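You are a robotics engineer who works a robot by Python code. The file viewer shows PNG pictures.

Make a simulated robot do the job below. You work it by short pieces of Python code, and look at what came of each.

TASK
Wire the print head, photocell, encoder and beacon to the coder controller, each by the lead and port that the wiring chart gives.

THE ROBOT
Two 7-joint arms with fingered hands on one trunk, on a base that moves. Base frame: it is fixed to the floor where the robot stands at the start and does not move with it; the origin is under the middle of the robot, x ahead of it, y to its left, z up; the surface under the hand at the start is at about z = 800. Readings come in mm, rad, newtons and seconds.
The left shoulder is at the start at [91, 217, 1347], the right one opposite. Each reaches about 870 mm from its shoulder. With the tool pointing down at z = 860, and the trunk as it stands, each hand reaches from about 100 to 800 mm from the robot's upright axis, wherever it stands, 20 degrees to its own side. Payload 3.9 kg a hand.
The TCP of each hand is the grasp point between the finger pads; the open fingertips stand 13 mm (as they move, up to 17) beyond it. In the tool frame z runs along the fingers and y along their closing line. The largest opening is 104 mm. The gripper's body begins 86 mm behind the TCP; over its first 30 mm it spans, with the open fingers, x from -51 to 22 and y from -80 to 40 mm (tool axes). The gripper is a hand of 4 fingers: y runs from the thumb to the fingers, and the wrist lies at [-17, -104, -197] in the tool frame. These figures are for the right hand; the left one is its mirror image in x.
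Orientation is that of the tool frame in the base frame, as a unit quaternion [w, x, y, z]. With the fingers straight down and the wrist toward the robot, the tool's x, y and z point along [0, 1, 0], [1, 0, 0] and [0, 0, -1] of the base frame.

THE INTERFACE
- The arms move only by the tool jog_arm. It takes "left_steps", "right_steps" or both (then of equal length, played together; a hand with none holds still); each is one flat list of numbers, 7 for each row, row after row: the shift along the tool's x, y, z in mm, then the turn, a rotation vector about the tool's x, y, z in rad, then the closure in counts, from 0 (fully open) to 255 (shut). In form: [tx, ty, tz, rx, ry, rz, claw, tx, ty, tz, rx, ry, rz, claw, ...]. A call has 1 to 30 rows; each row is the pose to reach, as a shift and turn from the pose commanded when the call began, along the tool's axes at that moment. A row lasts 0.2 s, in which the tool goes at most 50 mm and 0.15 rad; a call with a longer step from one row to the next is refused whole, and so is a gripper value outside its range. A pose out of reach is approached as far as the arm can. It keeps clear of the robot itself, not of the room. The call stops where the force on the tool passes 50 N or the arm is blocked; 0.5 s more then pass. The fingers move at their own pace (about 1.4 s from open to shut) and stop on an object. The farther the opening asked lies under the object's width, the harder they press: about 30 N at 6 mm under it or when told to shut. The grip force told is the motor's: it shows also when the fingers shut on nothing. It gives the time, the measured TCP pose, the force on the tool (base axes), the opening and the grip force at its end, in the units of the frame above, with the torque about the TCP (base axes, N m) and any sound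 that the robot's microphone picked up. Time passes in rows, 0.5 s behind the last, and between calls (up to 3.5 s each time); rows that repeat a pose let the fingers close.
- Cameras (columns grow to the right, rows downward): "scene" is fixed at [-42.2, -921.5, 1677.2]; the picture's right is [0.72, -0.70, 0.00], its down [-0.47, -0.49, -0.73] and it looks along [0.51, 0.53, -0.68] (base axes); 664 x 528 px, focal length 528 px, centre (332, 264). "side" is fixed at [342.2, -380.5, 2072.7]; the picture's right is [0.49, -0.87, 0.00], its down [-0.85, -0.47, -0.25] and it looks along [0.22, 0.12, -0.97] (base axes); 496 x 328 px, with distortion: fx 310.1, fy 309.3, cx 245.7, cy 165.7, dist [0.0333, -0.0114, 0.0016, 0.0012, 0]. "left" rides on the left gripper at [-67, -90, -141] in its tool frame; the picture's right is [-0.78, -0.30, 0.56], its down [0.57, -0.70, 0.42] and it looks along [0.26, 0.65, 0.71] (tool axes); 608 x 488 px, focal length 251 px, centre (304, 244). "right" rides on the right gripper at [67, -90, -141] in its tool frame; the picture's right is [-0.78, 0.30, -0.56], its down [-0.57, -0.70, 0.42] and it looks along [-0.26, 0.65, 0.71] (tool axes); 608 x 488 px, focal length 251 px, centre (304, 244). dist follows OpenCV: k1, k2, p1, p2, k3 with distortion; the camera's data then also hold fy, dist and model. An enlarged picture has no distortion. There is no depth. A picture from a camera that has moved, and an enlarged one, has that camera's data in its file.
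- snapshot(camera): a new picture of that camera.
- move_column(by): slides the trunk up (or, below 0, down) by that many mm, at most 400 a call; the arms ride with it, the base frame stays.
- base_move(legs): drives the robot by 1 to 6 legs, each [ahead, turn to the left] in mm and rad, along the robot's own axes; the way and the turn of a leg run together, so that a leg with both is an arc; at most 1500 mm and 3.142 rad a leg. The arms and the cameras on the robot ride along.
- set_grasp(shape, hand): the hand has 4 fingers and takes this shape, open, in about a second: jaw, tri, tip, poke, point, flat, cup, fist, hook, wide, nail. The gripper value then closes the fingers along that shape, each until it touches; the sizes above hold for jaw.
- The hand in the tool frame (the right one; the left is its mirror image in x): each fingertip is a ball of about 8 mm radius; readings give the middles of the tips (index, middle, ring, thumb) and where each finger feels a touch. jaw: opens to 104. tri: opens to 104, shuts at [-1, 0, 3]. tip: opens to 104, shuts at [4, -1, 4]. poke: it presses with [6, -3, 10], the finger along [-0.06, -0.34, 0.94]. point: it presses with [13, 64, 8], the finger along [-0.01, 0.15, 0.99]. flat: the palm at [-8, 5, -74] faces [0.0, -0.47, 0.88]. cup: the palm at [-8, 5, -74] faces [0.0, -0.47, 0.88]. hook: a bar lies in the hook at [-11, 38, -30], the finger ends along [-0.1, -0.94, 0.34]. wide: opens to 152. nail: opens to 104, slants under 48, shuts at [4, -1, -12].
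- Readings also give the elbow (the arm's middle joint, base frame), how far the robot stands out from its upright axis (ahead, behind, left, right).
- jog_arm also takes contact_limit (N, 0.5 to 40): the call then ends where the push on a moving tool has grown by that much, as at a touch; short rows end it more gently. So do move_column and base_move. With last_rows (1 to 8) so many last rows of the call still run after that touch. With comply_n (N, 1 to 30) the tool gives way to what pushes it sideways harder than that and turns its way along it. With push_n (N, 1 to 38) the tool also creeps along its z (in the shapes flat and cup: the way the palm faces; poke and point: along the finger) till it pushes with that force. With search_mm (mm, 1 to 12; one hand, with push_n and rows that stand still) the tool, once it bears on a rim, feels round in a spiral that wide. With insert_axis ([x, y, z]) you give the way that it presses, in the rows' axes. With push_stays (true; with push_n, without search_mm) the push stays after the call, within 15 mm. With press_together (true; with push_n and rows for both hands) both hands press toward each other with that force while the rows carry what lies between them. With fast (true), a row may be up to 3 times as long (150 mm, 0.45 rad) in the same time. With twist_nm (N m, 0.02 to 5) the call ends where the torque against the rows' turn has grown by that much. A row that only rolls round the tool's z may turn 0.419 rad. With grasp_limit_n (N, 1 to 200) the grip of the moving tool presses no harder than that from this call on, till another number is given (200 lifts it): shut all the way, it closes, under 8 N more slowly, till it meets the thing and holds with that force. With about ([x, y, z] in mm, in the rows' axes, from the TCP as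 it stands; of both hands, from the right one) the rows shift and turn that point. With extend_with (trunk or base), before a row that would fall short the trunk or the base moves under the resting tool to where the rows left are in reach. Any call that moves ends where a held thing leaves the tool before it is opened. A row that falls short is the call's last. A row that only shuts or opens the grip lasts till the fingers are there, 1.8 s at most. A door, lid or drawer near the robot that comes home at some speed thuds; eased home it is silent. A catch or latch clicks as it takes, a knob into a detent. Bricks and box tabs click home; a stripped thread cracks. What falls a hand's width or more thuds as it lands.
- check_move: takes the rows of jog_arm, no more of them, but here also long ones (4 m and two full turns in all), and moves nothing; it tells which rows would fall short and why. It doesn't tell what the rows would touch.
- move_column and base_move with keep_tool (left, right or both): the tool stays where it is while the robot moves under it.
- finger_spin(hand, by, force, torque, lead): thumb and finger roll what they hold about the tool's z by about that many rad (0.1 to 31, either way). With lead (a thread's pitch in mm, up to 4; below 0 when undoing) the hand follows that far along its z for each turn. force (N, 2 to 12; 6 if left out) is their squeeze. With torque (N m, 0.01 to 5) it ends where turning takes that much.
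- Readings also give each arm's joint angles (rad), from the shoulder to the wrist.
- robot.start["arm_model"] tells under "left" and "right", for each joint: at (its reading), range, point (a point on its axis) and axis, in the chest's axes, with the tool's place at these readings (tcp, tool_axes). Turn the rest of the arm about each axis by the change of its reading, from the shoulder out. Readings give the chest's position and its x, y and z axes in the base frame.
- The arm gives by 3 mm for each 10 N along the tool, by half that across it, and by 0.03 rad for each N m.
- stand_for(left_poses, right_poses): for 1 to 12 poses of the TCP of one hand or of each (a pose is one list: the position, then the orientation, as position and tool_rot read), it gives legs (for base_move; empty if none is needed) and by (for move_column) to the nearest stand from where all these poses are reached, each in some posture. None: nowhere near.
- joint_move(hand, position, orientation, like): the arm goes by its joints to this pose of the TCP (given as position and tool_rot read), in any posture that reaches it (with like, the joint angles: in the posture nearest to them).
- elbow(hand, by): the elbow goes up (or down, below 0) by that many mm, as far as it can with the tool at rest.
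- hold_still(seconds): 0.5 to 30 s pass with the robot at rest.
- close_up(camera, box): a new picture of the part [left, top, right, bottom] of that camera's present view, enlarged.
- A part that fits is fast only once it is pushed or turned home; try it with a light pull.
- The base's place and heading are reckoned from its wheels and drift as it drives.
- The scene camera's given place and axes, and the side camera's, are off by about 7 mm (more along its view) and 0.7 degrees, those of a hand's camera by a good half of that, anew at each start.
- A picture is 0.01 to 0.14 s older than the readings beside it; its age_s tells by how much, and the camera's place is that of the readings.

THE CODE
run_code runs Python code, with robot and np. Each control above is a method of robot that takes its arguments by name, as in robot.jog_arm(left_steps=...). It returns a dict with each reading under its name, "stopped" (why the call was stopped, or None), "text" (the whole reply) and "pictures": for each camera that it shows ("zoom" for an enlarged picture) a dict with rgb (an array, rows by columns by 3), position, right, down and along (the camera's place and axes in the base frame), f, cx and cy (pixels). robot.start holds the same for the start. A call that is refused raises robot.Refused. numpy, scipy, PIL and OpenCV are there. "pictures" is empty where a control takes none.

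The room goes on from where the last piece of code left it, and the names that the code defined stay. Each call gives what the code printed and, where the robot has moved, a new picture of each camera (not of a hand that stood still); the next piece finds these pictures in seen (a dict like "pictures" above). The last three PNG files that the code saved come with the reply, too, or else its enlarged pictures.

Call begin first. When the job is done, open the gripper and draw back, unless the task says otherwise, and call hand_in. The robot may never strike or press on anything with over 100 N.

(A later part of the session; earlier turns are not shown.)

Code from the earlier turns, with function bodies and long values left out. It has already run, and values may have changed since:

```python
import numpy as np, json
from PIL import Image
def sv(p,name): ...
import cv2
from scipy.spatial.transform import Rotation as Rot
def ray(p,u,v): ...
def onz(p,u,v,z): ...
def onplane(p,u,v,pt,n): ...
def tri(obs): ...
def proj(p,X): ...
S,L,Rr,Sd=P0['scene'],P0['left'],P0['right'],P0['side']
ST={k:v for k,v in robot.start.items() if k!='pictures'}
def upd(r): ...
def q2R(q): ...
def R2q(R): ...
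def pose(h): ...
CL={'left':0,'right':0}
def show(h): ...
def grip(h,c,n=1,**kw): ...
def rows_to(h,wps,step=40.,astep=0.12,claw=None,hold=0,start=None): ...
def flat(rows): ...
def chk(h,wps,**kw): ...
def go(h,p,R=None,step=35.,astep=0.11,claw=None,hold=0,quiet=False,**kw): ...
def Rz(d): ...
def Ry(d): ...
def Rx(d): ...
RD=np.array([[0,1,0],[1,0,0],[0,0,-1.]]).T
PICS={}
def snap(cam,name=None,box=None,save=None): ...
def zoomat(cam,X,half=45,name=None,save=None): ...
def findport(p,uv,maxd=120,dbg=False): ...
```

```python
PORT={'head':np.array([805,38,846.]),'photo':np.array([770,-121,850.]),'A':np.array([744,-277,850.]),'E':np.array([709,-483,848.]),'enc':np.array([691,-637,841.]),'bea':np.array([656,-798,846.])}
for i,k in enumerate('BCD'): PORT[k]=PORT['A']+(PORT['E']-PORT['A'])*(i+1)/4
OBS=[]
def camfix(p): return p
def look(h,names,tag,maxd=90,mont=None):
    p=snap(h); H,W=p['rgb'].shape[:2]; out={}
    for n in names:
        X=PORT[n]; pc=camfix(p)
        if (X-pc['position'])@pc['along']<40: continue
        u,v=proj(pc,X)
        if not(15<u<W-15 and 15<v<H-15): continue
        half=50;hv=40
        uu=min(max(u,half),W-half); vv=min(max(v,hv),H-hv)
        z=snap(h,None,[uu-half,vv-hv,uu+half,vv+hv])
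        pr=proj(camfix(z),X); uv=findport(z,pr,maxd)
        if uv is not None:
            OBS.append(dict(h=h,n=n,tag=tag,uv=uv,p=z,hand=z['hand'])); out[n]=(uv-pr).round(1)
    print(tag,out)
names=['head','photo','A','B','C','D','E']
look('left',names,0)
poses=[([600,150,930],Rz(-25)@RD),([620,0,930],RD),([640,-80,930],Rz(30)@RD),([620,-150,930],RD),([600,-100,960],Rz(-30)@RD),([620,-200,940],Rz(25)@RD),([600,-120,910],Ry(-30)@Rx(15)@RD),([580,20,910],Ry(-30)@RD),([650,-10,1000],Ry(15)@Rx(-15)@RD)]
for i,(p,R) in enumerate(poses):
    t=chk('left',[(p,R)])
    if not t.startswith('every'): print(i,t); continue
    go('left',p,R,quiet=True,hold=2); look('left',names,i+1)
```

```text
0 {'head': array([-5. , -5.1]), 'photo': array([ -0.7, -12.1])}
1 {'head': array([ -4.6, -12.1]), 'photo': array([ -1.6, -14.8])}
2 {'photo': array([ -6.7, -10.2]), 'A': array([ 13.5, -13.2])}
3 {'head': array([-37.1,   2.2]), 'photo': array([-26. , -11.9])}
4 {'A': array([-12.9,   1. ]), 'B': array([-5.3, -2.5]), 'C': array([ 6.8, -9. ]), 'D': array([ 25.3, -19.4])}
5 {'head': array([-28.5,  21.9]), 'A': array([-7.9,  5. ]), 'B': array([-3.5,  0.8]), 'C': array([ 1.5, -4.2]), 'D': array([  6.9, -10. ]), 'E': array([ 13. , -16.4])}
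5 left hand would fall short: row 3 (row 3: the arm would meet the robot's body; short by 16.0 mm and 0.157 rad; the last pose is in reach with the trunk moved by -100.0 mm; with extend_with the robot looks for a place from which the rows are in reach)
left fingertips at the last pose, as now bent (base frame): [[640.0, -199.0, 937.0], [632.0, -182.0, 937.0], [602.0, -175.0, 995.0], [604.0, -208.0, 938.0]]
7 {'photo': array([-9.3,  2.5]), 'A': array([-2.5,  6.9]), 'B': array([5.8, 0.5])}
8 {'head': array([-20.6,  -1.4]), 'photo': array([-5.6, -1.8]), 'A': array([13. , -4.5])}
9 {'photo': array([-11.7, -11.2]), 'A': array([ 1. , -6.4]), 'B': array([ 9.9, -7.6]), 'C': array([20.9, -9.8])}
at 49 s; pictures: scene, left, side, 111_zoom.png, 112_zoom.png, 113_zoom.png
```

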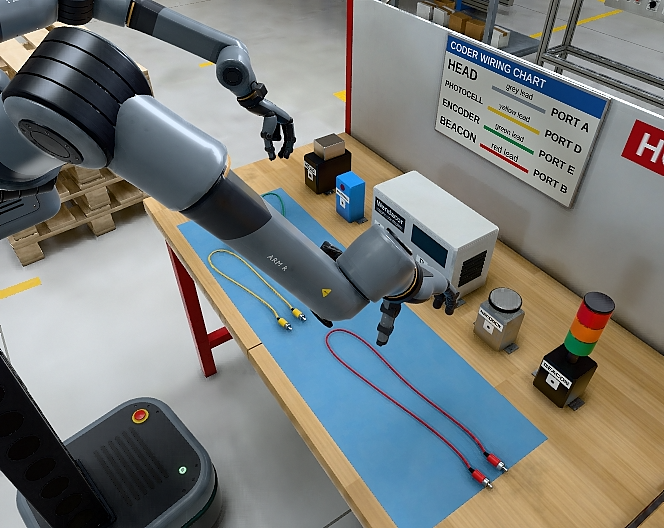

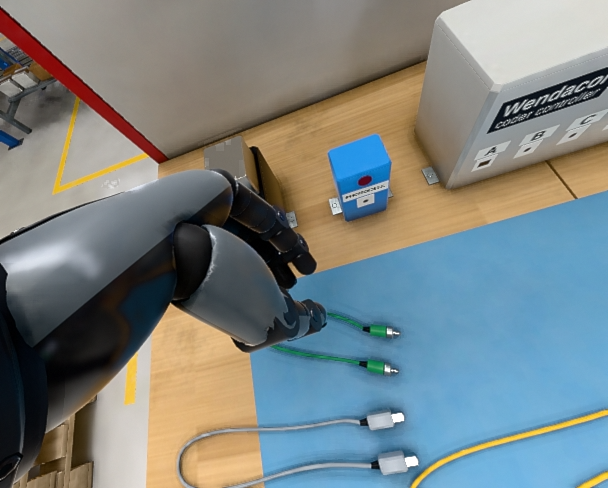

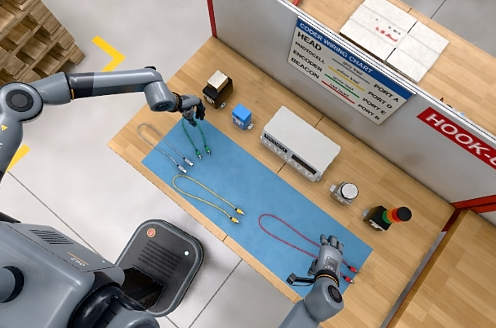

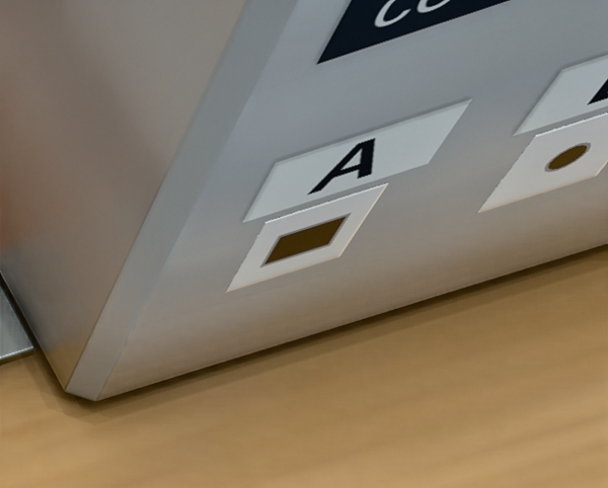

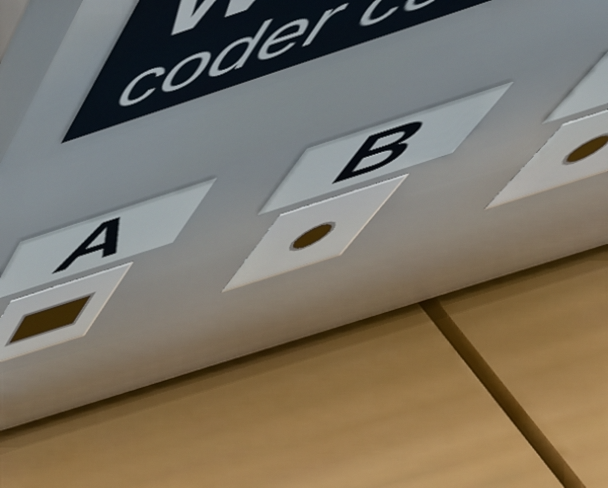

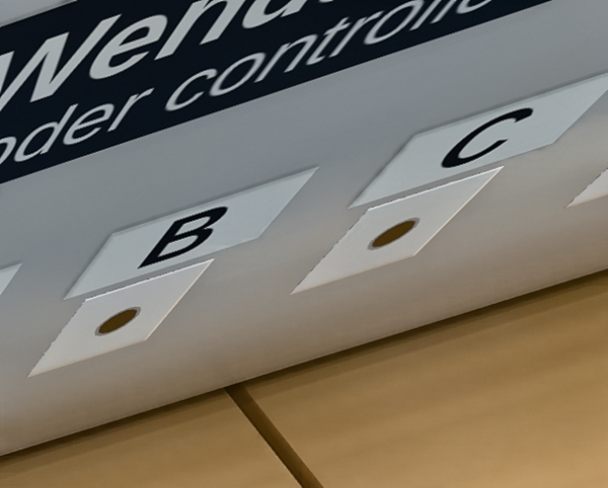

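```python
from scipy.optimize import least_squares
DELTA={'left':np.zeros(6),'right':np.zeros(6),'scene':np.zeros(6),'side':np.zeros(6)}
def applyd(p,d):
    Rc=np.array([p['right'],p['down'],p['along']],float).T
    U,_,Vt=np.linalg.svd(Rc);Rc=U@Vt
    R2=Rc@Rot.from_rotvec(d[3:]).as_matrix()
    q=dict(p);q['position']=np.array(p['position'])+Rc@d[:3];q['right'],q['down'],q['along']=R2.T
    return q
def camfix(p): return applyd(p,DELTA[p['cam']])
def bundle(obs,cams,setp=True):
    ns=sorted({o['n'] for o in obs})
    def unpack(x): return {c:x[6*i:6*i+6] for i,c in enumerate(cams)},{n:x[6*len(cams)+3*i:6*len(cams)+3*i+3] for i,n in enumerate(ns)}
    def res(x):
        D,Pp=unpack(x);r=[]
        for o in obs:
            c=o['p']['cam'];q=applyd(o['p'],D.get(c,DELTA[c]));X=Pp[o['n']]
            r+=list((proj(q,X)-o['uv'])/q['f']*np.linalg.norm(X-q['position'])/0.4)
        for c in cams: r+=list(D[c][:3]/(4 if c in('left','right') else 8))+list(D[c][3:]/(0.007 if c in('left','right') else 0.013))
        for n in ns: r+=list((Pp[n]-PORT[n])/30)
        return np.array(r)
    x0=np.concatenate([DELTA[c] for c in cams]+[PORT[n] for n in ns])
    s=least_squares(res,x0,loss='soft_l1',x_scale='jac')
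    D,Pp=unpack(s.x); rr=s.fun[:2*len(obs)].reshape(-1,2)*0.4
    sd=np.sqrt(np.diag(np.linalg.inv(s.jac.T@s.jac)))
    for i,c in enumerate(cams): print(c,D[c][:3],np.degrees(D[c][3:]),'sd',sd[6*i:6*i+3]); DELTA[c]=D[c].copy()
    for i,n in enumerate(ns):
        print(n,Pp[n],'sd',sd[6*len(cams)+3*i:6*len(cams)+3*i+3])
        if setp: PORT[n]=Pp[n].copy()
    print('rms',np.sqrt((rr**2).mean()).round(2),[(o['tag'],o['n'],r.round(1).tolist()) for o,r in zip(obs,rr) if np.linalg.norm(r)>0.8])
bundle(OBS,['left'])
for o in OBS[::5]:
    p,R=o['hand']; print(R.T@(o['p']['position']-p),(R.T@o['p']['along']).round(4).tolist())
```

```text
left [ 1.21 -0.35  6.6 ] [-0.31 -0.23 -0.28] sd [0.92 0.65 0.64]
A [ 745.02 -271.27  850.22] sd [0.49 0.65 0.44]
B [ 736.38 -322.9   849.82] sd [0.59 0.74 0.46]
C [ 727.76 -375.14  849.  ] sd [0.71 0.99 0.8 ]
D [ 721.   -429.58  846.19] sd [1.63 1.92 1.88]
E [ 711.35 -480.72  846.7 ] sd [13.41 22.41 15.01]
head [797.89  41.89 852.07] sd [0.63 0.53 0.7 ]
photo [ 771.54 -116.34  850.74] sd [0.53 0.54 0.48]
rms 0.5 [(0, 'photo', [0.7, -1.2]), (2, 'photo', [-1.0, 0.4]), (3, 'head', [0.8, 0.1]), (3, 'photo', [2.4, -0.6]), (9, 'photo', [0.0, 0.9])]
[ -66.23  -90.51 -139.2 ] [0.2663, 0.6475, 0.714]
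[ -66.32  -90.33 -139.79] [0.2642, 0.6494, 0.7131]
[ -67.16  -90.21 -140.01] [0.2637, 0.6489, 0.7137]
[ -66.12  -90.8  -140.5 ] [0.2638, 0.6485, 0.7141]
[ -66.26  -90.71 -139.84] [0.2628, 0.6492, 0.7137]
[ -65.89  -92.04 -140.13] [0.2621, 0.6497, 0.7135]
at 49 s; pictures: none, as the robot has not moved
```

```python
def projN(p,X):
    d=X-np.array(p['position']);z=d@np.array(p['along'])
    x=(d@np.array(p['right']))/z;y=(d@np.array(p['down']))/z
    if 'dist' in p and np.any(p['dist']):
        k1,k2,p1,p2,k3=p['dist'];r2=x*x+y*y;k=1+k1*r2+k2*r2*r2+k3*r2**3
        x,y=x*k+2*p1*x*y+p2*(r2+2*x*x),y*k+p1*(r2+2*y*y)+2*p2*x*y
    return p['cx']+p['f']*x,p['cy']+p.get('fy',p['f'])*y
def warp(p,C,eu,ev,half=40,sc=6,grid=10,halfv=None,label=True):
    # picture of the plane through C; eu to the right, ev upward
    p=camfix(p);C=np.array(C,float);halfv=halfv or half
    W=int(2*half*sc);H=int(2*halfv*sc)
    a=(np.arange(W)+.5)/sc-half;b=halfv-(np.arange(H)+.5)/sc
    X=C+a[None,:,None]*np.array(eu,float)+b[:,None,None]*np.array(ev,float)
    u,v=projN(p,X)
    im=cv2.remap(p['rgb'],(u-.5).astype(np.float32),(v-.5).astype(np.float32),cv2.INTER_CUBIC)
    if grid:
        ov=im.copy()
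        for k in range(-int(half//grid),int(half//grid)+1):
            x=int((k*grid+half)*sc);cv2.line(ov,(x,0),(x,H),(255,0,255) if k==0 else (255,255,255),1)
        for k in range(-int(halfv//grid),int(halfv//grid)+1):
            y=int((halfv-k*grid)*sc);cv2.line(ov,(0,y),(W,y),(255,0,255) if k==0 else (255,255,255),1)
        im=cv2.addWeighted(ov,0.35,im,0.65,0)
        if label:
            for k in range(-int(half//grid),int(half//grid)+1): cv2.putText(im,str(k*grid),(int((k*grid+half)*sc)+2,12),0,0.38,(255,255,0),1)
            for k in range(-int(halfv//grid),int(halfv//grid)+1): cv2.putText(im,str(k*grid),(2,int((halfv-k*grid)*sc)-2),0,0.38,(255,255,0),1)
    return im
def top(p,C,**kw): return warp(p,C,[0,-1,0],[1,0,0],**kw)   # up = +x, right = -y
def save(ims,name):
    H=max(i.shape[0] for i in ims)
    Image.fromarray(np.hstack([np.pad(i,((0,H-i.shape[0]),(0,4),(0,0))) for i in ims])).save(name)
def zoomat(cam,X,half=50,name=None,save=None):
    p=snap(cam); u,v=projN(camfix(p),np.array(X,float)); H,W=p['rgb'].shape[:2]
    hv=half*H/W
    u=min(max(u,half),W-half); v=min(max(v,hv),H-hv)
    return snap(cam,name,[u-half,v-hv,u+half,v+hv],save)
go('left',[540,20,900],RD,hold=2)
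zoomat('left',[490,-30,800],70,'g1','a.png'); zoomat('left',[585,-40,800],55,'n1')
go('left',[520,-60,900],Rz(50)@RD,hold=2)
zoomat('left',[490,-30,800],70,'g2','b.png'); zoomat('left',[585,-40,800],55,'n2')
save([top(PICS['g1'],[490,-30,808],half=50,sc=6),top(PICS['g2'],[490,-30,808],half=50,sc=6)],'c.png')
```

```text
left p [538.7  22.  898.4] x [ 0.    1.   -0.01] z [ 0.   -0.01 -1.  ] F [0.6, -0.7, 0.5] T [0.0, -0.02, -0.02] gap 17.9 gf 0.1 stop None
left p [519.6 -60.7 900.5] x [-0.77  0.65 -0.  ] z [ 0.  0. -1.] F [0.5, 0.9, -1.0] T [0.0, -0.01, 0.01] gap 17.9 gf 0.1 stop None
at 53 s; pictures: scene, left, side, a.png, b.png, c.png
```

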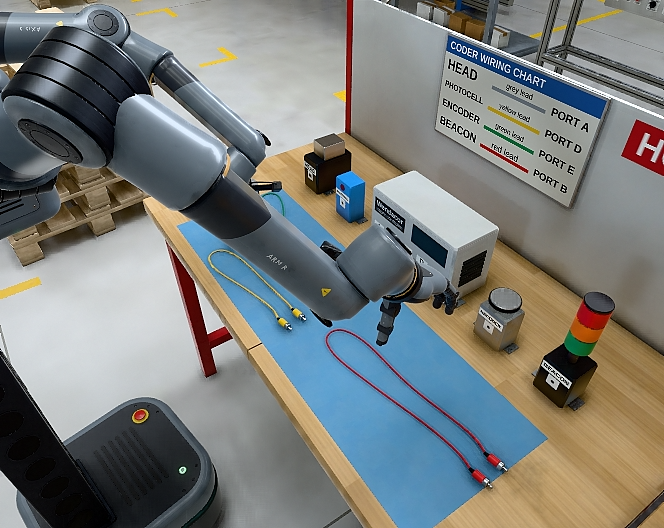

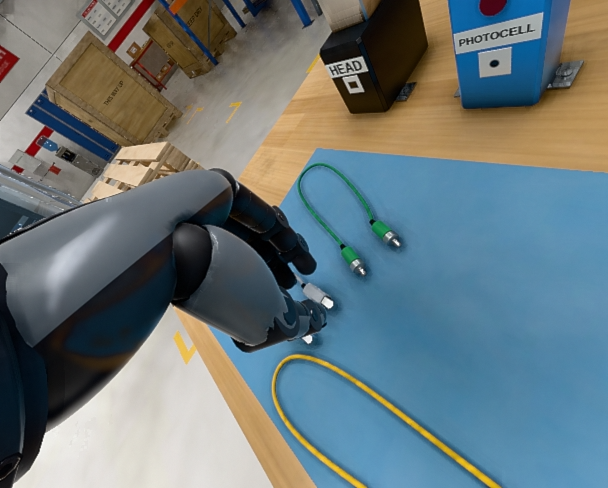

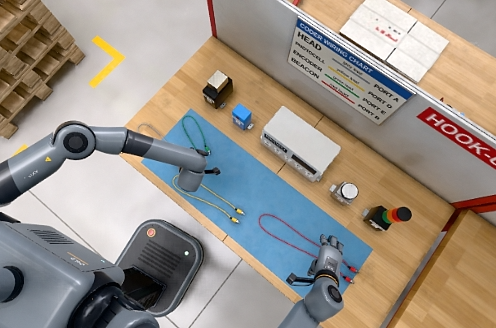

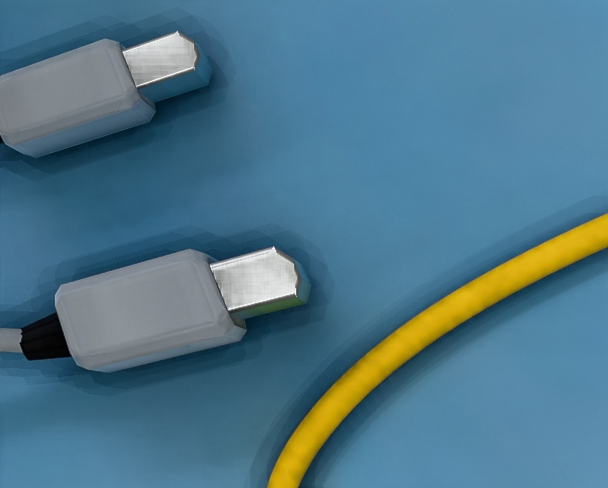

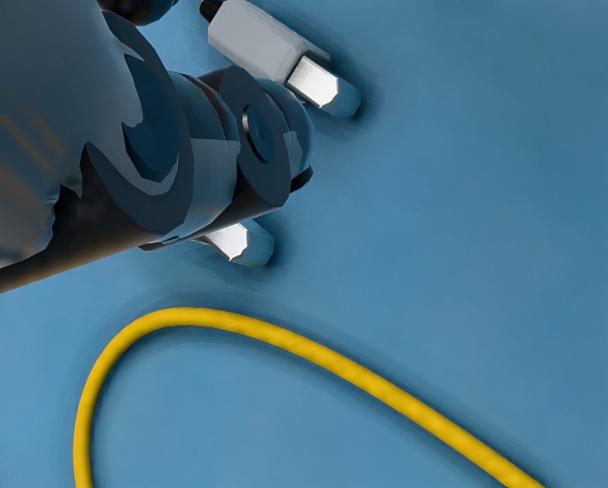

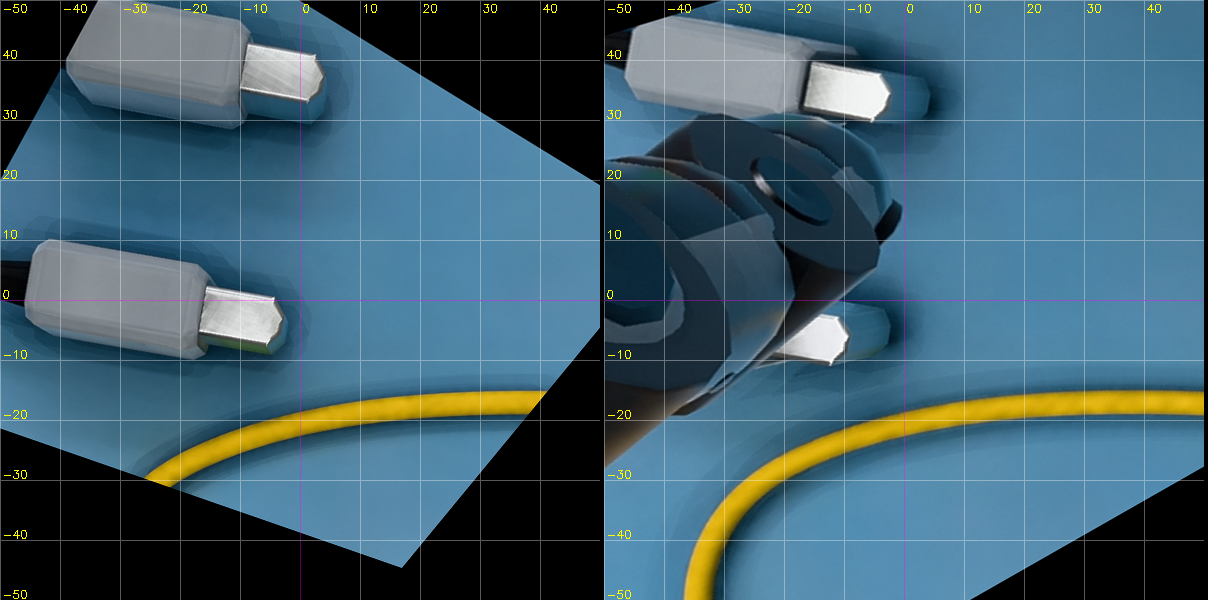

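```python
YAW=-9.6
N=Rz(YAW)@np.array([1.,0,0]); T=Rz(YAW)@np.array([0,-1.,0]); UP=np.array([0,0,1.])
oa=[o for o in OBS if o['n']=='A' and o['tag']==7][0]; oh=[o for o in OBS if o['n']=='head' and o['tag']==8][0]; ob=[o for o in OBS if o['n']=='B' and o['tag']==7][0]
save([warp(o['p'],PORT[o['n']],T,UP,half=18,sc=11,grid=5) for o in (oa,oh,ob)],'a.png')
go('left',[500,0,900],Rz(0)@RD,hold=2)
print(chk('left',[([470,-40,900],Rx(35)@Rz(20)@RD)]))
go('left',[470,-40,900],Rx(35)@Rz(20)@RD,hold=2)
zoomat('left',[505,-15,808],50,'g3','b.png')
zoomat('left',[585,-50,808],50,'n3','c.png')
print(camfix(PICS['g3'])['position'])
```

```text
left p [500.    0.1 901. ] x [-0.  1. -0.] z [-0.01 -0.   -1.  ] F [-1.1, 0.0, 0.0] T [-0.06, -0.01, 0.0] gap 17.9 gf 0.0 stop None
every row is in reach
left fingertips at the last pose, as now bent (base frame): [[490.0, -39.0, 895.0], [483.0, -24.0, 905.0], [453.0, -50.0, 958.0], [452.0, -43.0, 893.0]]
left p [469.5 -41.5 900. ] x [-0.34  0.77  0.54] z [ 0.    0.58 -0.81] F [-0.3, 0.2, -0.5] T [0.0, -0.03, 0.01] gap 17.9 gf 0.0 stop None
[ 410.71 -193.64  955.89]
at 57 s; pictures: scene, left, side, a.png, b.png, c.png
```

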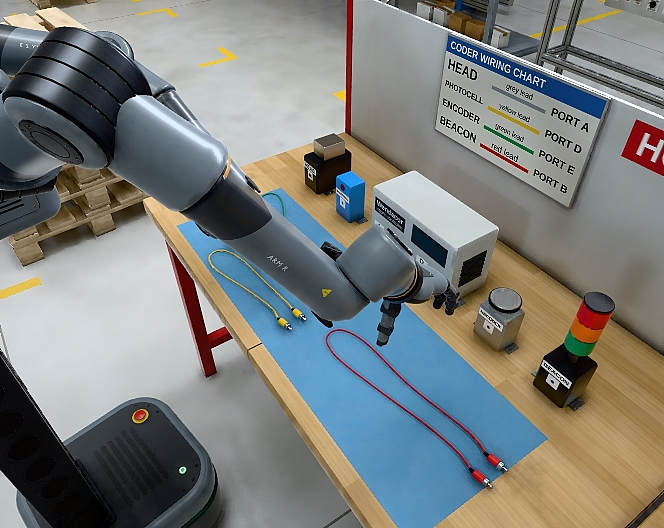

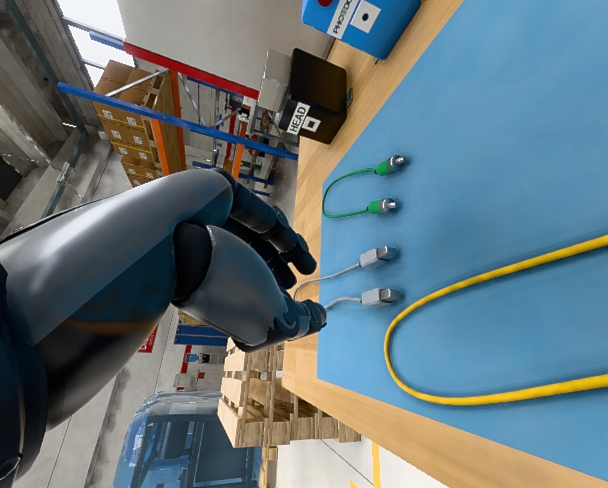

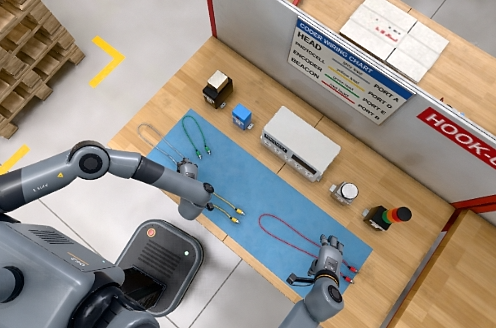

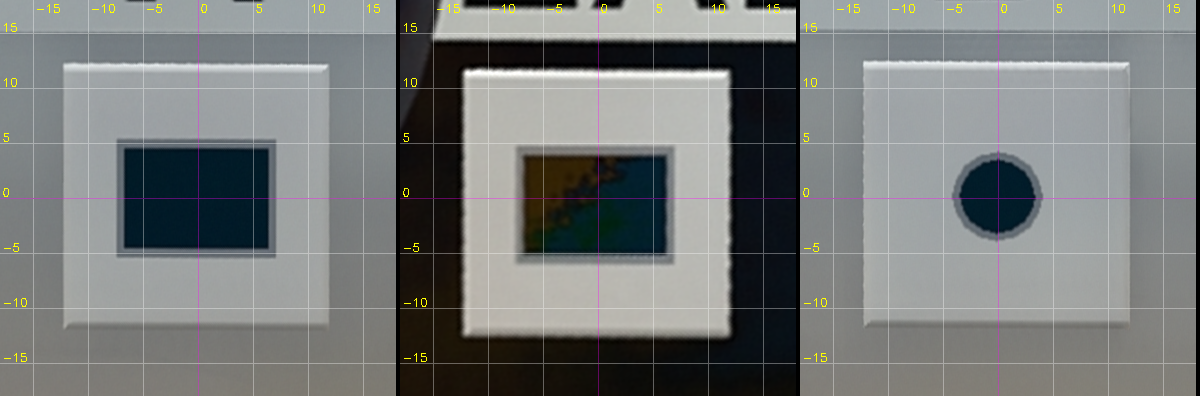

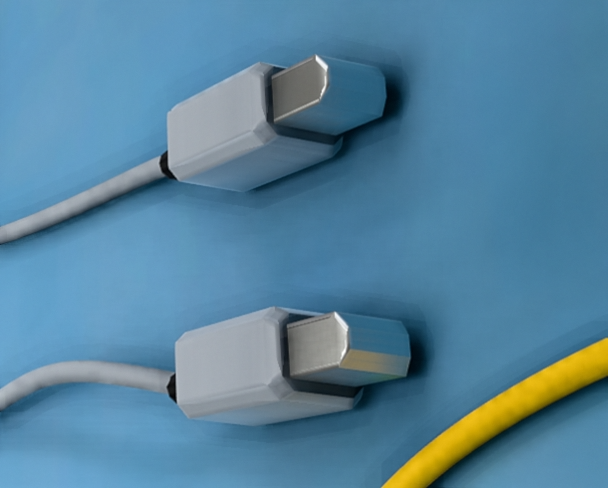

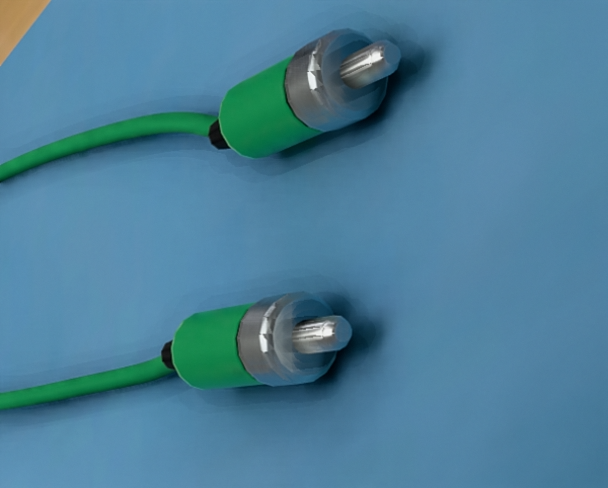

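```python
g1,g2,g3=[camfix(PICS[k]) for k in('g1','g2','g3')]
print('a',tri([(g1,178,32),(g2,338,79),(g3,317,57)]))
print('b',tri([(g1,193,69),(g2,322,107),(g3,319,100)]))
print('bbot',tri([(g1,206,86),(g2,347,118),(g3,383,115)]))
print('root+',tri([(g1,124,51),(g2,304,56),(g3,272,76)]))
print('root-',tri([(g1,138,89),(g2,288,82),(g3,274,121)]))
print('near plug')
print('a',tri([(g1,273,247),(g3,335,313)]))
print('b',tri([(g1,297,295),(g3,340,367)]))
print('bbot',tri([(g1,306,303),(g3,407,376)]))
print('root+',tri([(g1,211,264),(g3,287,324)]))
print('root-',tri([(g1,227,310),(g3,290,376)]))
print('rear top',tri([(g1,56,292),(g3,176,342)]),tri([(g1,76,362),(g3,179,404)]))
save([top(PICS['g1'],[505,-5,819],half=40,sc=7),top(PICS['g3'],[505,-5,819],half=40,sc=7)],'a.png')
save([top(PICS['n1'],[585,-45,808],half=40,sc=5),top(PICS['n2'],[585,-45,808],half=40,sc=5),top(PICS['n3'],[585,-45,808],half=40,sc=5)],'b.png')
```

```text
a (array([527.65, -32.46, 814.99]), array([0.77, 1.62, 1.26]))
b (array([520.5 , -31.16, 815.03]), array([0.55, 1.49, 1.2 ]))
bbot (array([520.57, -30.67, 802.55]), array([0.44, 1.26, 0.98]))
root+ (array([529.55, -21.97, 815.59]), array([0.61, 1.74, 1.36]))
root- (array([522.34, -20.35, 815.28]), array([0.54, 1.62, 1.22]))
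near plug
a (array([489.21, -25.93, 813.6 ]), array([0.34, 0.34]))
b (array([481.43, -25.01, 813.75]), array([0.34, 0.34]))
bbot (array([481.47, -24.57, 801.71]), array([0.23, 0.23]))
root+ (array([491.04, -15.48, 814.08]), array([0.23, 0.23]))
root- (array([483.74, -13.72, 813.73]), array([0.4, 0.4]))
rear top (array([497.4 ,  11.34, 815.82]), array([0.52, 0.52])) (array([486.85,  13.67, 815.32]), array([0.2, 0.2]))
at 57 s; pictures: a.png, b.png
```

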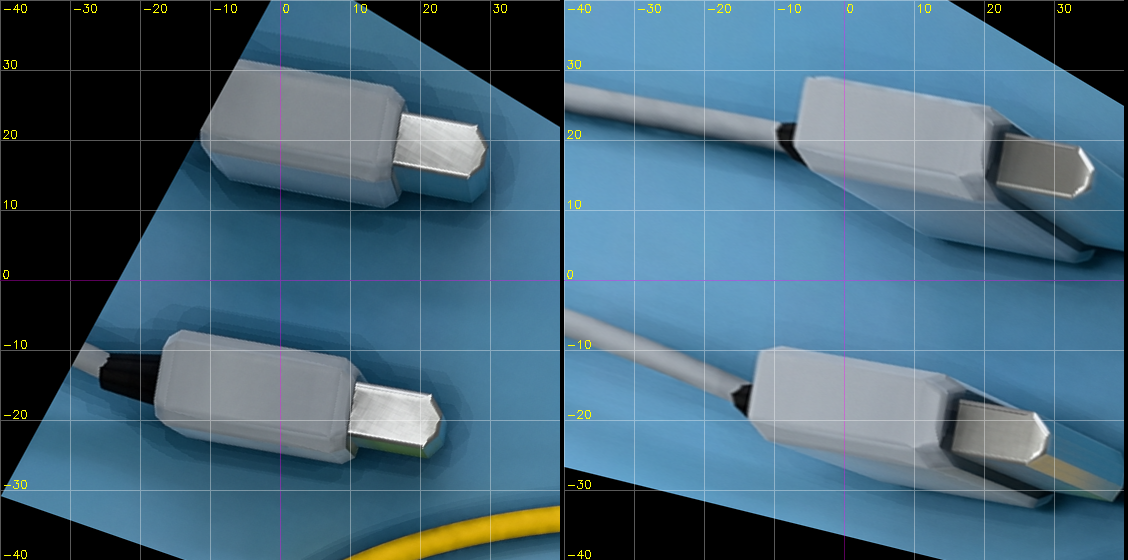

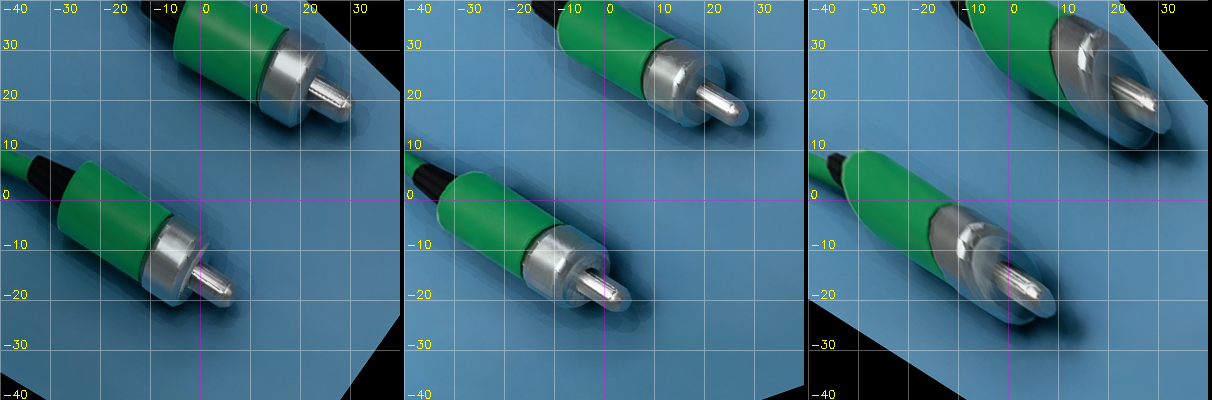

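```python
go('left',[500,0,950],RD,quiet=True)
go('left',[480,220,1020],RD)
upd(robot.set_grasp(shape='tri',hand='right')); grip('right',205)
PORT['E']=PORT['A']+T*52.6*4; PORT['D']=PORT['A']+T*52.6*3
names=['head','photo','A','B','C','D','E','enc','bea']
poses=[([540,-720,950],RD),([560,-600,930],Rz(-30)@RD),([580,-520,930],Rz(10)@RD),([600,-420,930],Rz(-25)@RD),([580,-400,910],Ry(-30)@RD),([600,-330,930],Rz(-50)@RD),([600,-300,930],Rz(15)@RD),([580,-250,910],Ry(-30)@Rx(-15)@RD),([600,-150,950],Rz(-10)@RD),([620,-350,1000],Ry(15)@Rx(15)@RD)]
for i,(p,R) in enumerate(poses):
    t=chk('right',[(p,R)])
    if not t.startswith('every'): print(i,t); continue
    go('right',p,R,quiet=True,hold=3); look('right',names,100+i)
bundle(OBS,['left','right'])
snap('side',save='a.png');
```

```text
left p [ 477.5  223.7 1018.8] x [0. 1. 0.] z [ 0.  0. -1.] F [-0.3, -0.1, 0.2] T [-0.02, 0.0, 0.0] gap 17.9 gf 0.1 stop None
0 right hand would fall short: row 2 (row 2: the arm is stretched; short by 17.0 mm and 0.0 rad; the last pose is in reach with the trunk moved by -50.0 mm; with extend_with the robot looks for a place from which the rows are in reach)
right fingertips at the last pose, as now bent (base frame): [[559.0, -710.0, 946.0], [559.0, -729.0, 947.0], [534.0, -748.0, 1004.0], [523.0, -718.0, 948.0]]
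101 {'D': array([28.9, 47.3]), 'E': array([15.2, 40.7]), 'enc': array([10. , 35.4])}
102 {'A': array([14.7, 16.9]), 'B': array([10.2, 13.1]), 'C': array([4.8, 6.5]), 'D': array([-0.9,  7.6]), 'E': array([-5.6,  5. ]), 'bea': array([-22.5, -18.9])}
103 {'A': array([42.3, 40.7]), 'B': array([29.4, 34.1]), 'C': array([18. , 26.7]), 'D': array([ 9.2, 26. ]), 'E': array([ 3.6, 23.5])}
104 {'photo': array([34.3, 21.2]), 'A': array([18.9,  9.5]), 'B': array([15.6,  6.3]), 'C': array([11.9,  0.9]), 'D': array([5.7, 3.1]), 'E': array([2.4, 1.9]), 'enc': array([30.1, -0.9]), 'bea': array([ -3.5, -16.1])}
105 {'A': array([43.6, 36.3]), 'B': array([32.7, 32.5]), 'C': array([23.7, 28.4]), 'D': array([15.3, 28.5]), 'E': array([11.1, 26.9])}
106 {'head': array([34.9, 39.3]), 'photo': array([21.9, 24.2]), 'A': array([11.3, 13.2]), 'E': array([-5.9,  1.7]), 'enc': array([19.7, 32.6])}
107 {'head': array([55.3, 42.4]), 'photo': array([31.7, 15.9]), 'A': array([18.3,  4. ]), 'B': array([16.5,  2. ]), 'C': array([15. , -1.7]), 'enc': array([36.4,  6.2]), 'bea': array([  7., -11.])}
108 {'head': array([40.9, 32.2]), 'photo': array([21.1, 19.4])}
109 {'head': array([43. , 27.1]), 'photo': array([24.2, 20. ]), 'A': array([ 9.4, 14.1]), 'B': array([ 4.8, 13. ])}
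left [-0.77  2.19  9.09] [ 0.04  0.15 -0.06] sd [0.62 0.62 0.4 ]
right [-3.6  -3.52 -6.08] [-0.27 -0.09 -0.07] sd [0.7  0.51 0.28]
A [ 742.39 -269.45  850.49] sd [0.33 0.34 0.3 ]
B [ 733.17 -320.55  850.74] sd [0.34 0.34 0.3 ]
C [ 723.92 -371.71  850.93] sd [0.38 0.36 0.36]
D [ 714.91 -423.2   850.33] sd [0.36 0.33 0.38]
E [ 705.84 -474.29  850.17] sd [0.39 0.37 0.41]
bea [ 649.77 -783.81  850.6 ] sd [0.6  1.04 0.78]
enc [ 677.65 -627.24  851.11] sd [0.82 0.83 0.82]
head [798.03  41.52 850.72] sd [0.46 0.37 0.35]
photo [ 769.8  -115.69  850.54] sd [0.34 0.37 0.31]
rms 0.68 [(0, 'head', [-0.1, -1.0]), (0, 'photo', [0.6, -1.6]), (3, 'head', [1.1, 0.1]), (3, 'photo', [2.3, -0.5]), (5, 'head', [-0.1, 2.4]), (7, 'B', [-0.3, -1.2]), (8, 'A', [-0.1, -1.5]), (9, 'photo', [0.1, 1.6]), (9, 'A', [0.0, 1.7]), (9, 'B', [-0.1, 1.6]), (9, 'C', [-0.1, 1.7]), (102, 'A', [0.7, 0.7]), (102, 'D', [0.6, 0.7]), (103, 'A', [-0.9, -0.9]), (103, 'B', [-0.7, -1.0]), (103, 'C', [-0.4, -0.8]), (106, 'head', [-1.0, -1.9]), (106, 'photo', [-1.0, -1.2]), (106, 'A', [-0.8, -0.7]), (106, 'E', [-1.3, -1.0]), (106, 'enc', [-1.5, -0.9]), (107, 'head', [-0.1, 1.8]), (107, 'photo', [-0.5, 0.8]), (107, 'enc', [1.0, 0.6])]
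at 87 s; pictures: scene, right, left, side, a.png
```

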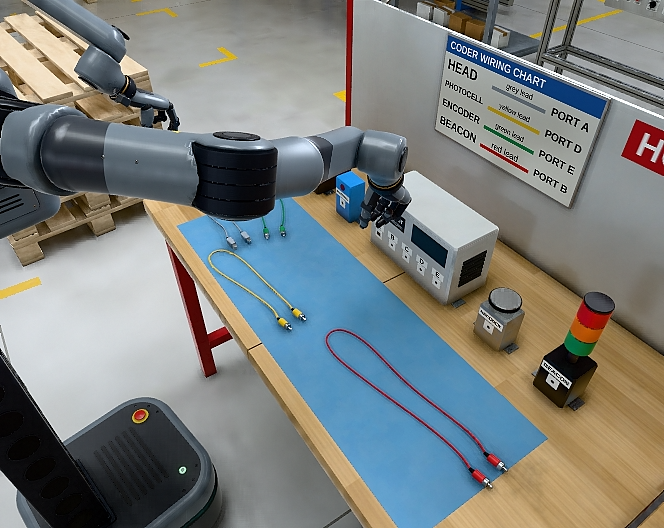

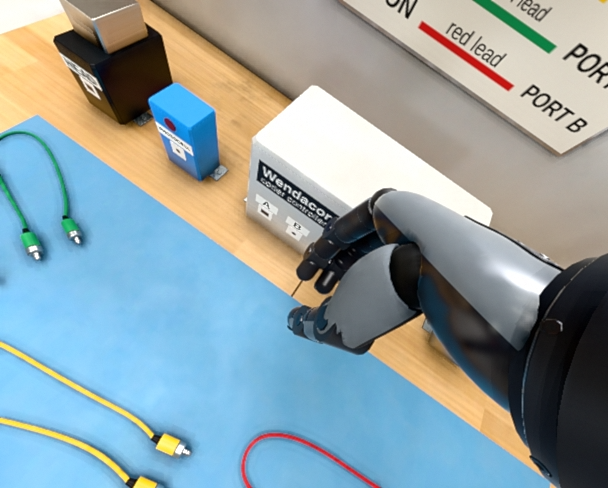

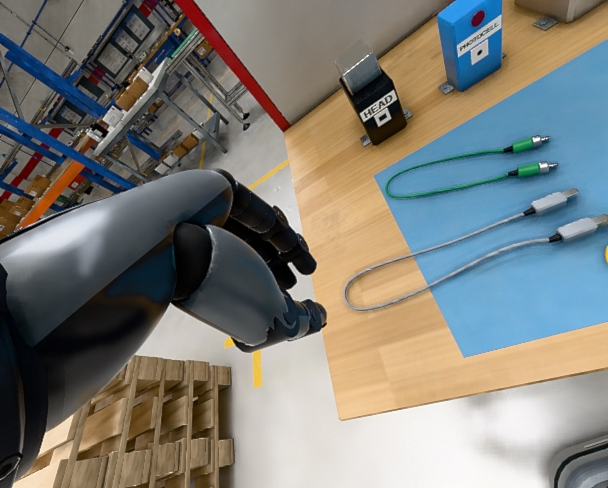

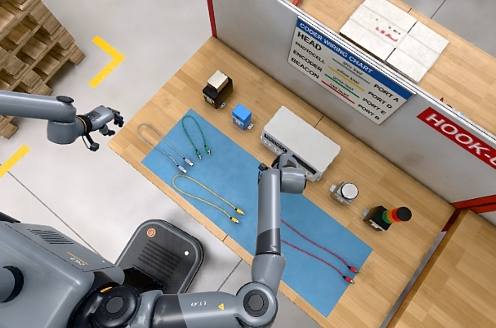

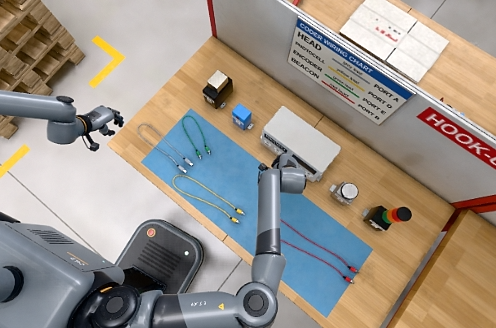

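```python
YAW=-10.15
N=Rz(YAW)@np.array([1.,0,0]); T=Rz(YAW)@np.array([0,-1.,0])
def Rt(h,head,al=10):
    A=Rz(head)@np.array([1.,0,0]);c,s=np.cos(np.radians(al)),np.sin(np.radians(al))
    x=(c*A+s*UP)*(1 if h=='right' else -1); z=s*A-c*UP
    return np.array([x,np.cross(z,x),z]).T
def P7(p,R): return [float(v) for v in p]+R2q(R)
for h in('left','right'):
    for n in['head','photo','A','B','D','E','enc','bea']:
        R=Rt(h,YAW); ps=[P7(PORT[n]-N*d+UP*3,R) for d in(80,18)]
        r=robot.stand_for(**{h+'_poses':ps})
        print(h,n,r['text'][:200].replace('\n',' | ') if r else r)
        if (h=='left' and n in('head','photo','A')) or (h=='right' and n in('A','B','D','E','enc')): print('    ',chk(h,[(PORT[n]-N*80+UP*80,R),(PORT[n]-N*18,R)]).split('\n')[0])
```

```text
left head legs: [[0.0, -0.588], [270.4, 0.0], [0.0, 0.588]] | by: 0.0
     left hand would fall short: row 4, 5 (row 4: the arm is stretched; short by 16.0 mm and 0.07 rad; no clear posture reaches the last pose from here; it does with the base 100.0 mm ahead and 0.0 to the left and the trunk moved by -300.0; with extend_with the robot looks for a place from which the rows are in reach)
left photo legs: [[0.0, -0.588], [270.4, 0.0], [0.0, 0.588]] | by: -100.0
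     left hand would fall short: row 4, 5 (row 4: the arm is stretched; short by 63.0 mm and 0.227 rad; no clear posture reaches the last pose from here; it does with the base 200.0 mm ahead and 0.0 to the left and the trunk moved by -150.0; with extend_with the robot looks for a place from which the rows are in reach)
left A legs: [[0.0, -0.785], [318.2, 0.0], [0.0, 0.785]] | by: -200.0
     left hand would fall short: row 3, 4, 5 (row 3: the arm would meet the robot's body; short by 13.0 mm and 0.035 rad; no clear posture reaches the last pose from here; with extend_with the robot looks for a place from which the rows are in reach)
left B legs: [[0.0, -0.785], [424.3, 0.0], [0.0, 0.785]] | by: 0.0
left D legs: [[0.0, -1.03], [437.3, 0.0], [0.0, 1.03]] | by: -100.0
left E legs: [[0.0, -0.895], [480.2, 0.0], [0.0, 0.895]] | by: -100.0
left enc legs: [[0.0, -1.166], [571.2, 0.0], [0.0, 1.166]] | by: -200.0
left bea legs: [[0.0, -1.211], [640.8, 0.0], [0.0, 0.949]] | by: -200.0
right head legs: [[0.0, 0.321], [237.2, 0.0], [0.0, -0.059]] | by: -100.0
right photo legs: [[150.0, 0.0], [0.0, 0.262]] | by: -100.0
right A legs: [[150.0, 0.0]] | by: -100.0
     right hand would fall short: row 6 (row 6: the arm is stretched; short by 35.0 mm and 0.0 rad; the last pose is in reach with the trunk moved by -100.0 mm; with extend_with the robot looks for a place from which the rows are in reach)
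right B legs: [[150.0, 0.0]] | by: -100.0
     right hand would fall short: row 6 (row 6: the arm is stretched; short by 22.0 mm and 0.0 rad; the last pose is in reach with the trunk moved by -50.0 mm; with extend_with the robot looks for a place from which the rows are in reach)
right D legs: [[0.0, -0.464], [167.7, 0.0], [0.0, 0.464]] | by: 0.0
     right hand would fall short: row 6 (row 6: the arm is stretched; short by 10.0 mm and 0.0 rad; the last pose is in reach with the trunk moved by -50.0 mm; with extend_with the robot looks for a place from which the rows are in reach)
right E legs: [[0.0, -0.464], [167.7, 0.0], [0.0, 0.464]] | by: 0.0
     right hand would fall short: row 6 (row 6: the arm is stretched; short by 10.0 mm and 0.0 rad; the last pose is in reach with the trunk moved by -50.0 mm; with extend_with the robot looks for a place from which the rows are in reach)
right enc legs: [[0.0, -0.785], [212.1, 0.0], [0.0, 0.785]] | by: 0.0
     right hand would fall short: row 6 (row 6: the arm is stretched; short by 40.0 mm and 0.0 rad; the last pose is in reach with the trunk moved by -100.0 mm; with extend_with the robot looks for a place from which the rows are in reach)
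right bea legs: [[0.0, -0.785], [212.1, 0.0], [0.0, 0.785]] | by: -100.0
at 87 s; pictures: scene, side
```

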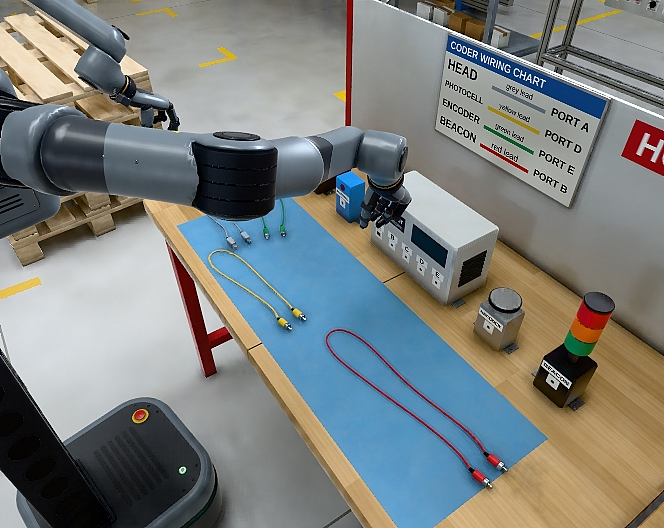

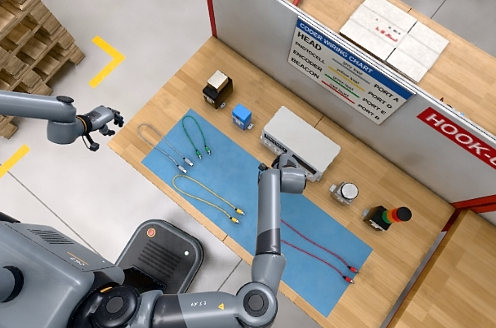

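```python
go('left',[420,280,1150],RD,quiet=True)
go('right',[580,-300,1060],RD,quiet=True)
r=upd(robot.move_column(by=-100)); print(r['chest position'],r['left_position'],r['right_position'])
def Rdown(yaw): return Rz(yaw)@RD
Rg=Rdown(-33)
print(chk('right',[([579,-31,900],Rg),([579,-31,812],Rg)]))
print(chk('right',[([579,-31,900],Rg),([579,-31,812],Rg),([579,-31,900],Rg),([560,-400,900],RD),([540,-720,900],RD),([540,-720,812],RD)]))
go('right',[590,-90,900],Rg,hold=3)
a=zoomat('right',[590,-40,807],70,'a','a.png')
save([top(a,[595,-45,806.5],half=50,sc=6),top(PICS['n1'],[595,-45,806.5],half=50,sc=6)],'b.png')
```

```text
[-1.2, 0.2, 1222.1] [421.1, 277.2, 1050.8] [578.9, -301.4, 962.9]
every row is in reach
right fingertips at the last pose, as now bent (base frame): [[598.0, -34.0, 807.0], [587.0, -50.0, 807.0], [556.0, -52.0, 865.0], [562.0, -20.0, 808.0]]
right hand would fall short: row 11 (row 11: the arm is stretched; short by 55.0 mm and 0.0 rad; the last pose is in reach with the trunk moved by -100.0 mm; with extend_with the robot looks for a place from which the rows are in reach)
right fingertips at the last pose, as now bent (base frame): [[558.0, -712.0, 808.0], [558.0, -731.0, 808.0], [533.0, -750.0, 866.0], [521.0, -720.0, 809.0]]
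right p [591.  -87.9 899.8] x [ 0.54  0.84 -0.  ] z [-0. -0. -1.] F [0.1, 0.7, -0.2] T [0.03, 0.0, 0.01] gap 19.8 gf 0.1 stop None
at 95 s; pictures: scene, right, left, side, a.png, b.png
```

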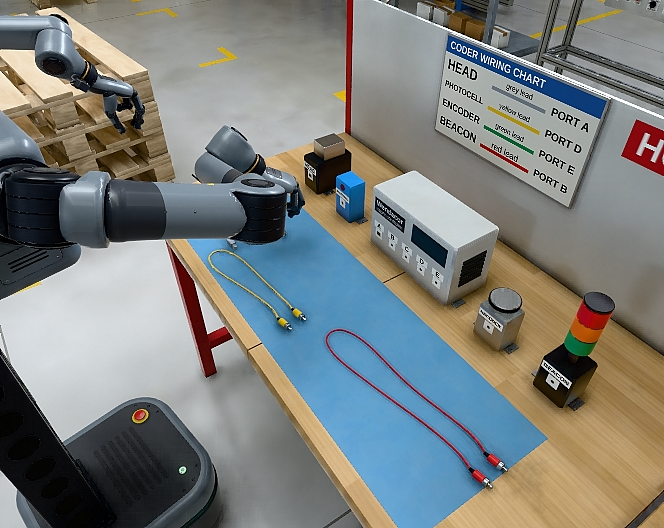

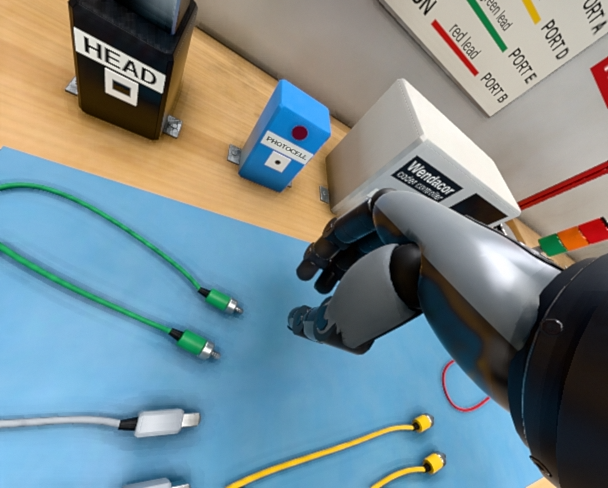

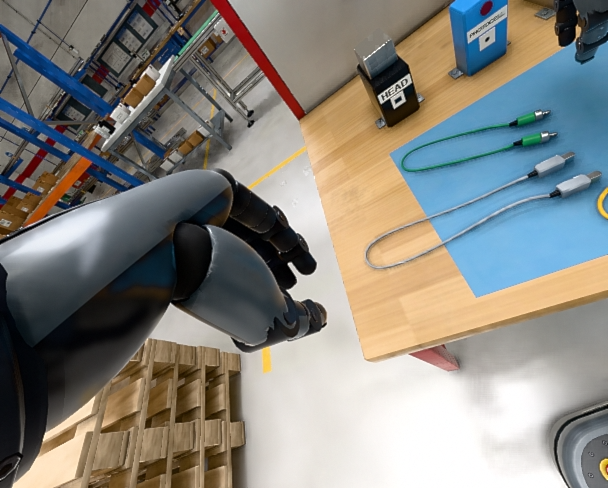

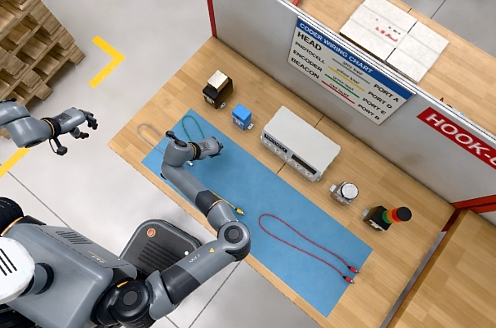

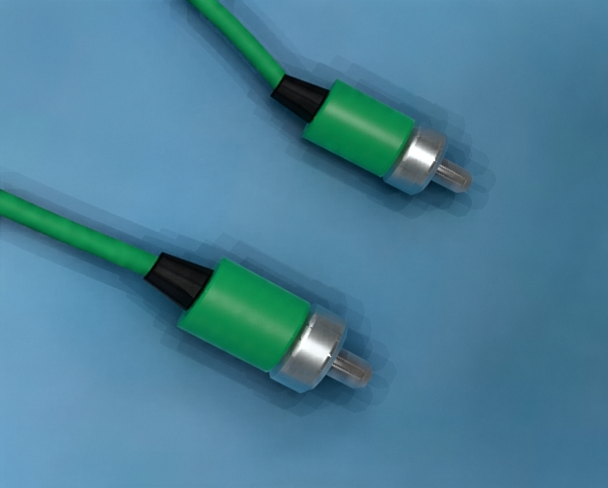

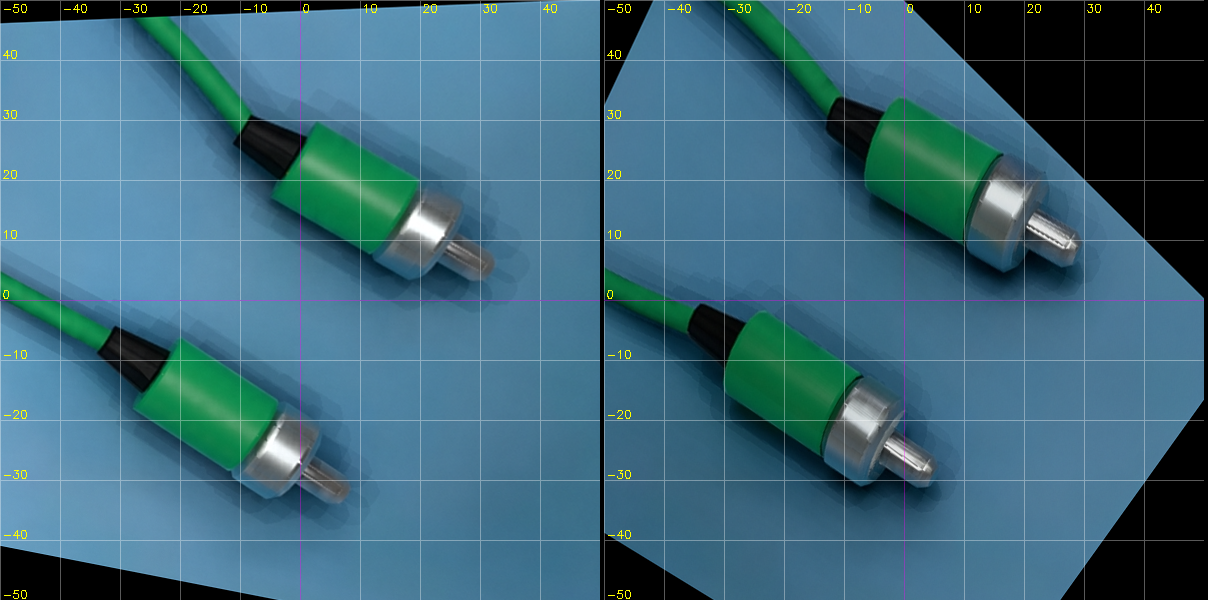

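```python
Rg=Rdown(-29.4)
grip('right',178)
go('right',[612,-54.5,835],Rg,hold=3)
go('right',[612,-54.5,835],Rg,hold=2)
print(ST['right_fingertips'])
a=zoomat('right',[612,-54.5,810],60,'a','a.png')
save([top(a,[612,-54.5,806.5],half=40,sc=6)],'b.png')
```

```text
right p [611.  -56.9 834.3] x [ 0.49  0.87 -0.  ] z [-0. -0. -1.] F [0.4, 0.0, 0.2] T [-0.03, -0.04, 0.01] gap 31.0 gf 0.1 stop None
right p [610.4 -55.  836.4] x [ 0.49  0.87 -0.  ] z [-0. -0. -1.] F [0.6, -0.5, 0.7] T [0.02, -0.01, 0.02] gap 31.0 gf 0.0 stop None
[[8.9, 23.1, 4.9], [-11.3, 24.2, 4.0], [-29.8, -6.6, -53.0], [0.1, -24.8, 2.7]]
at 98 s; pictures: scene, right, side, a.png, b.png
```

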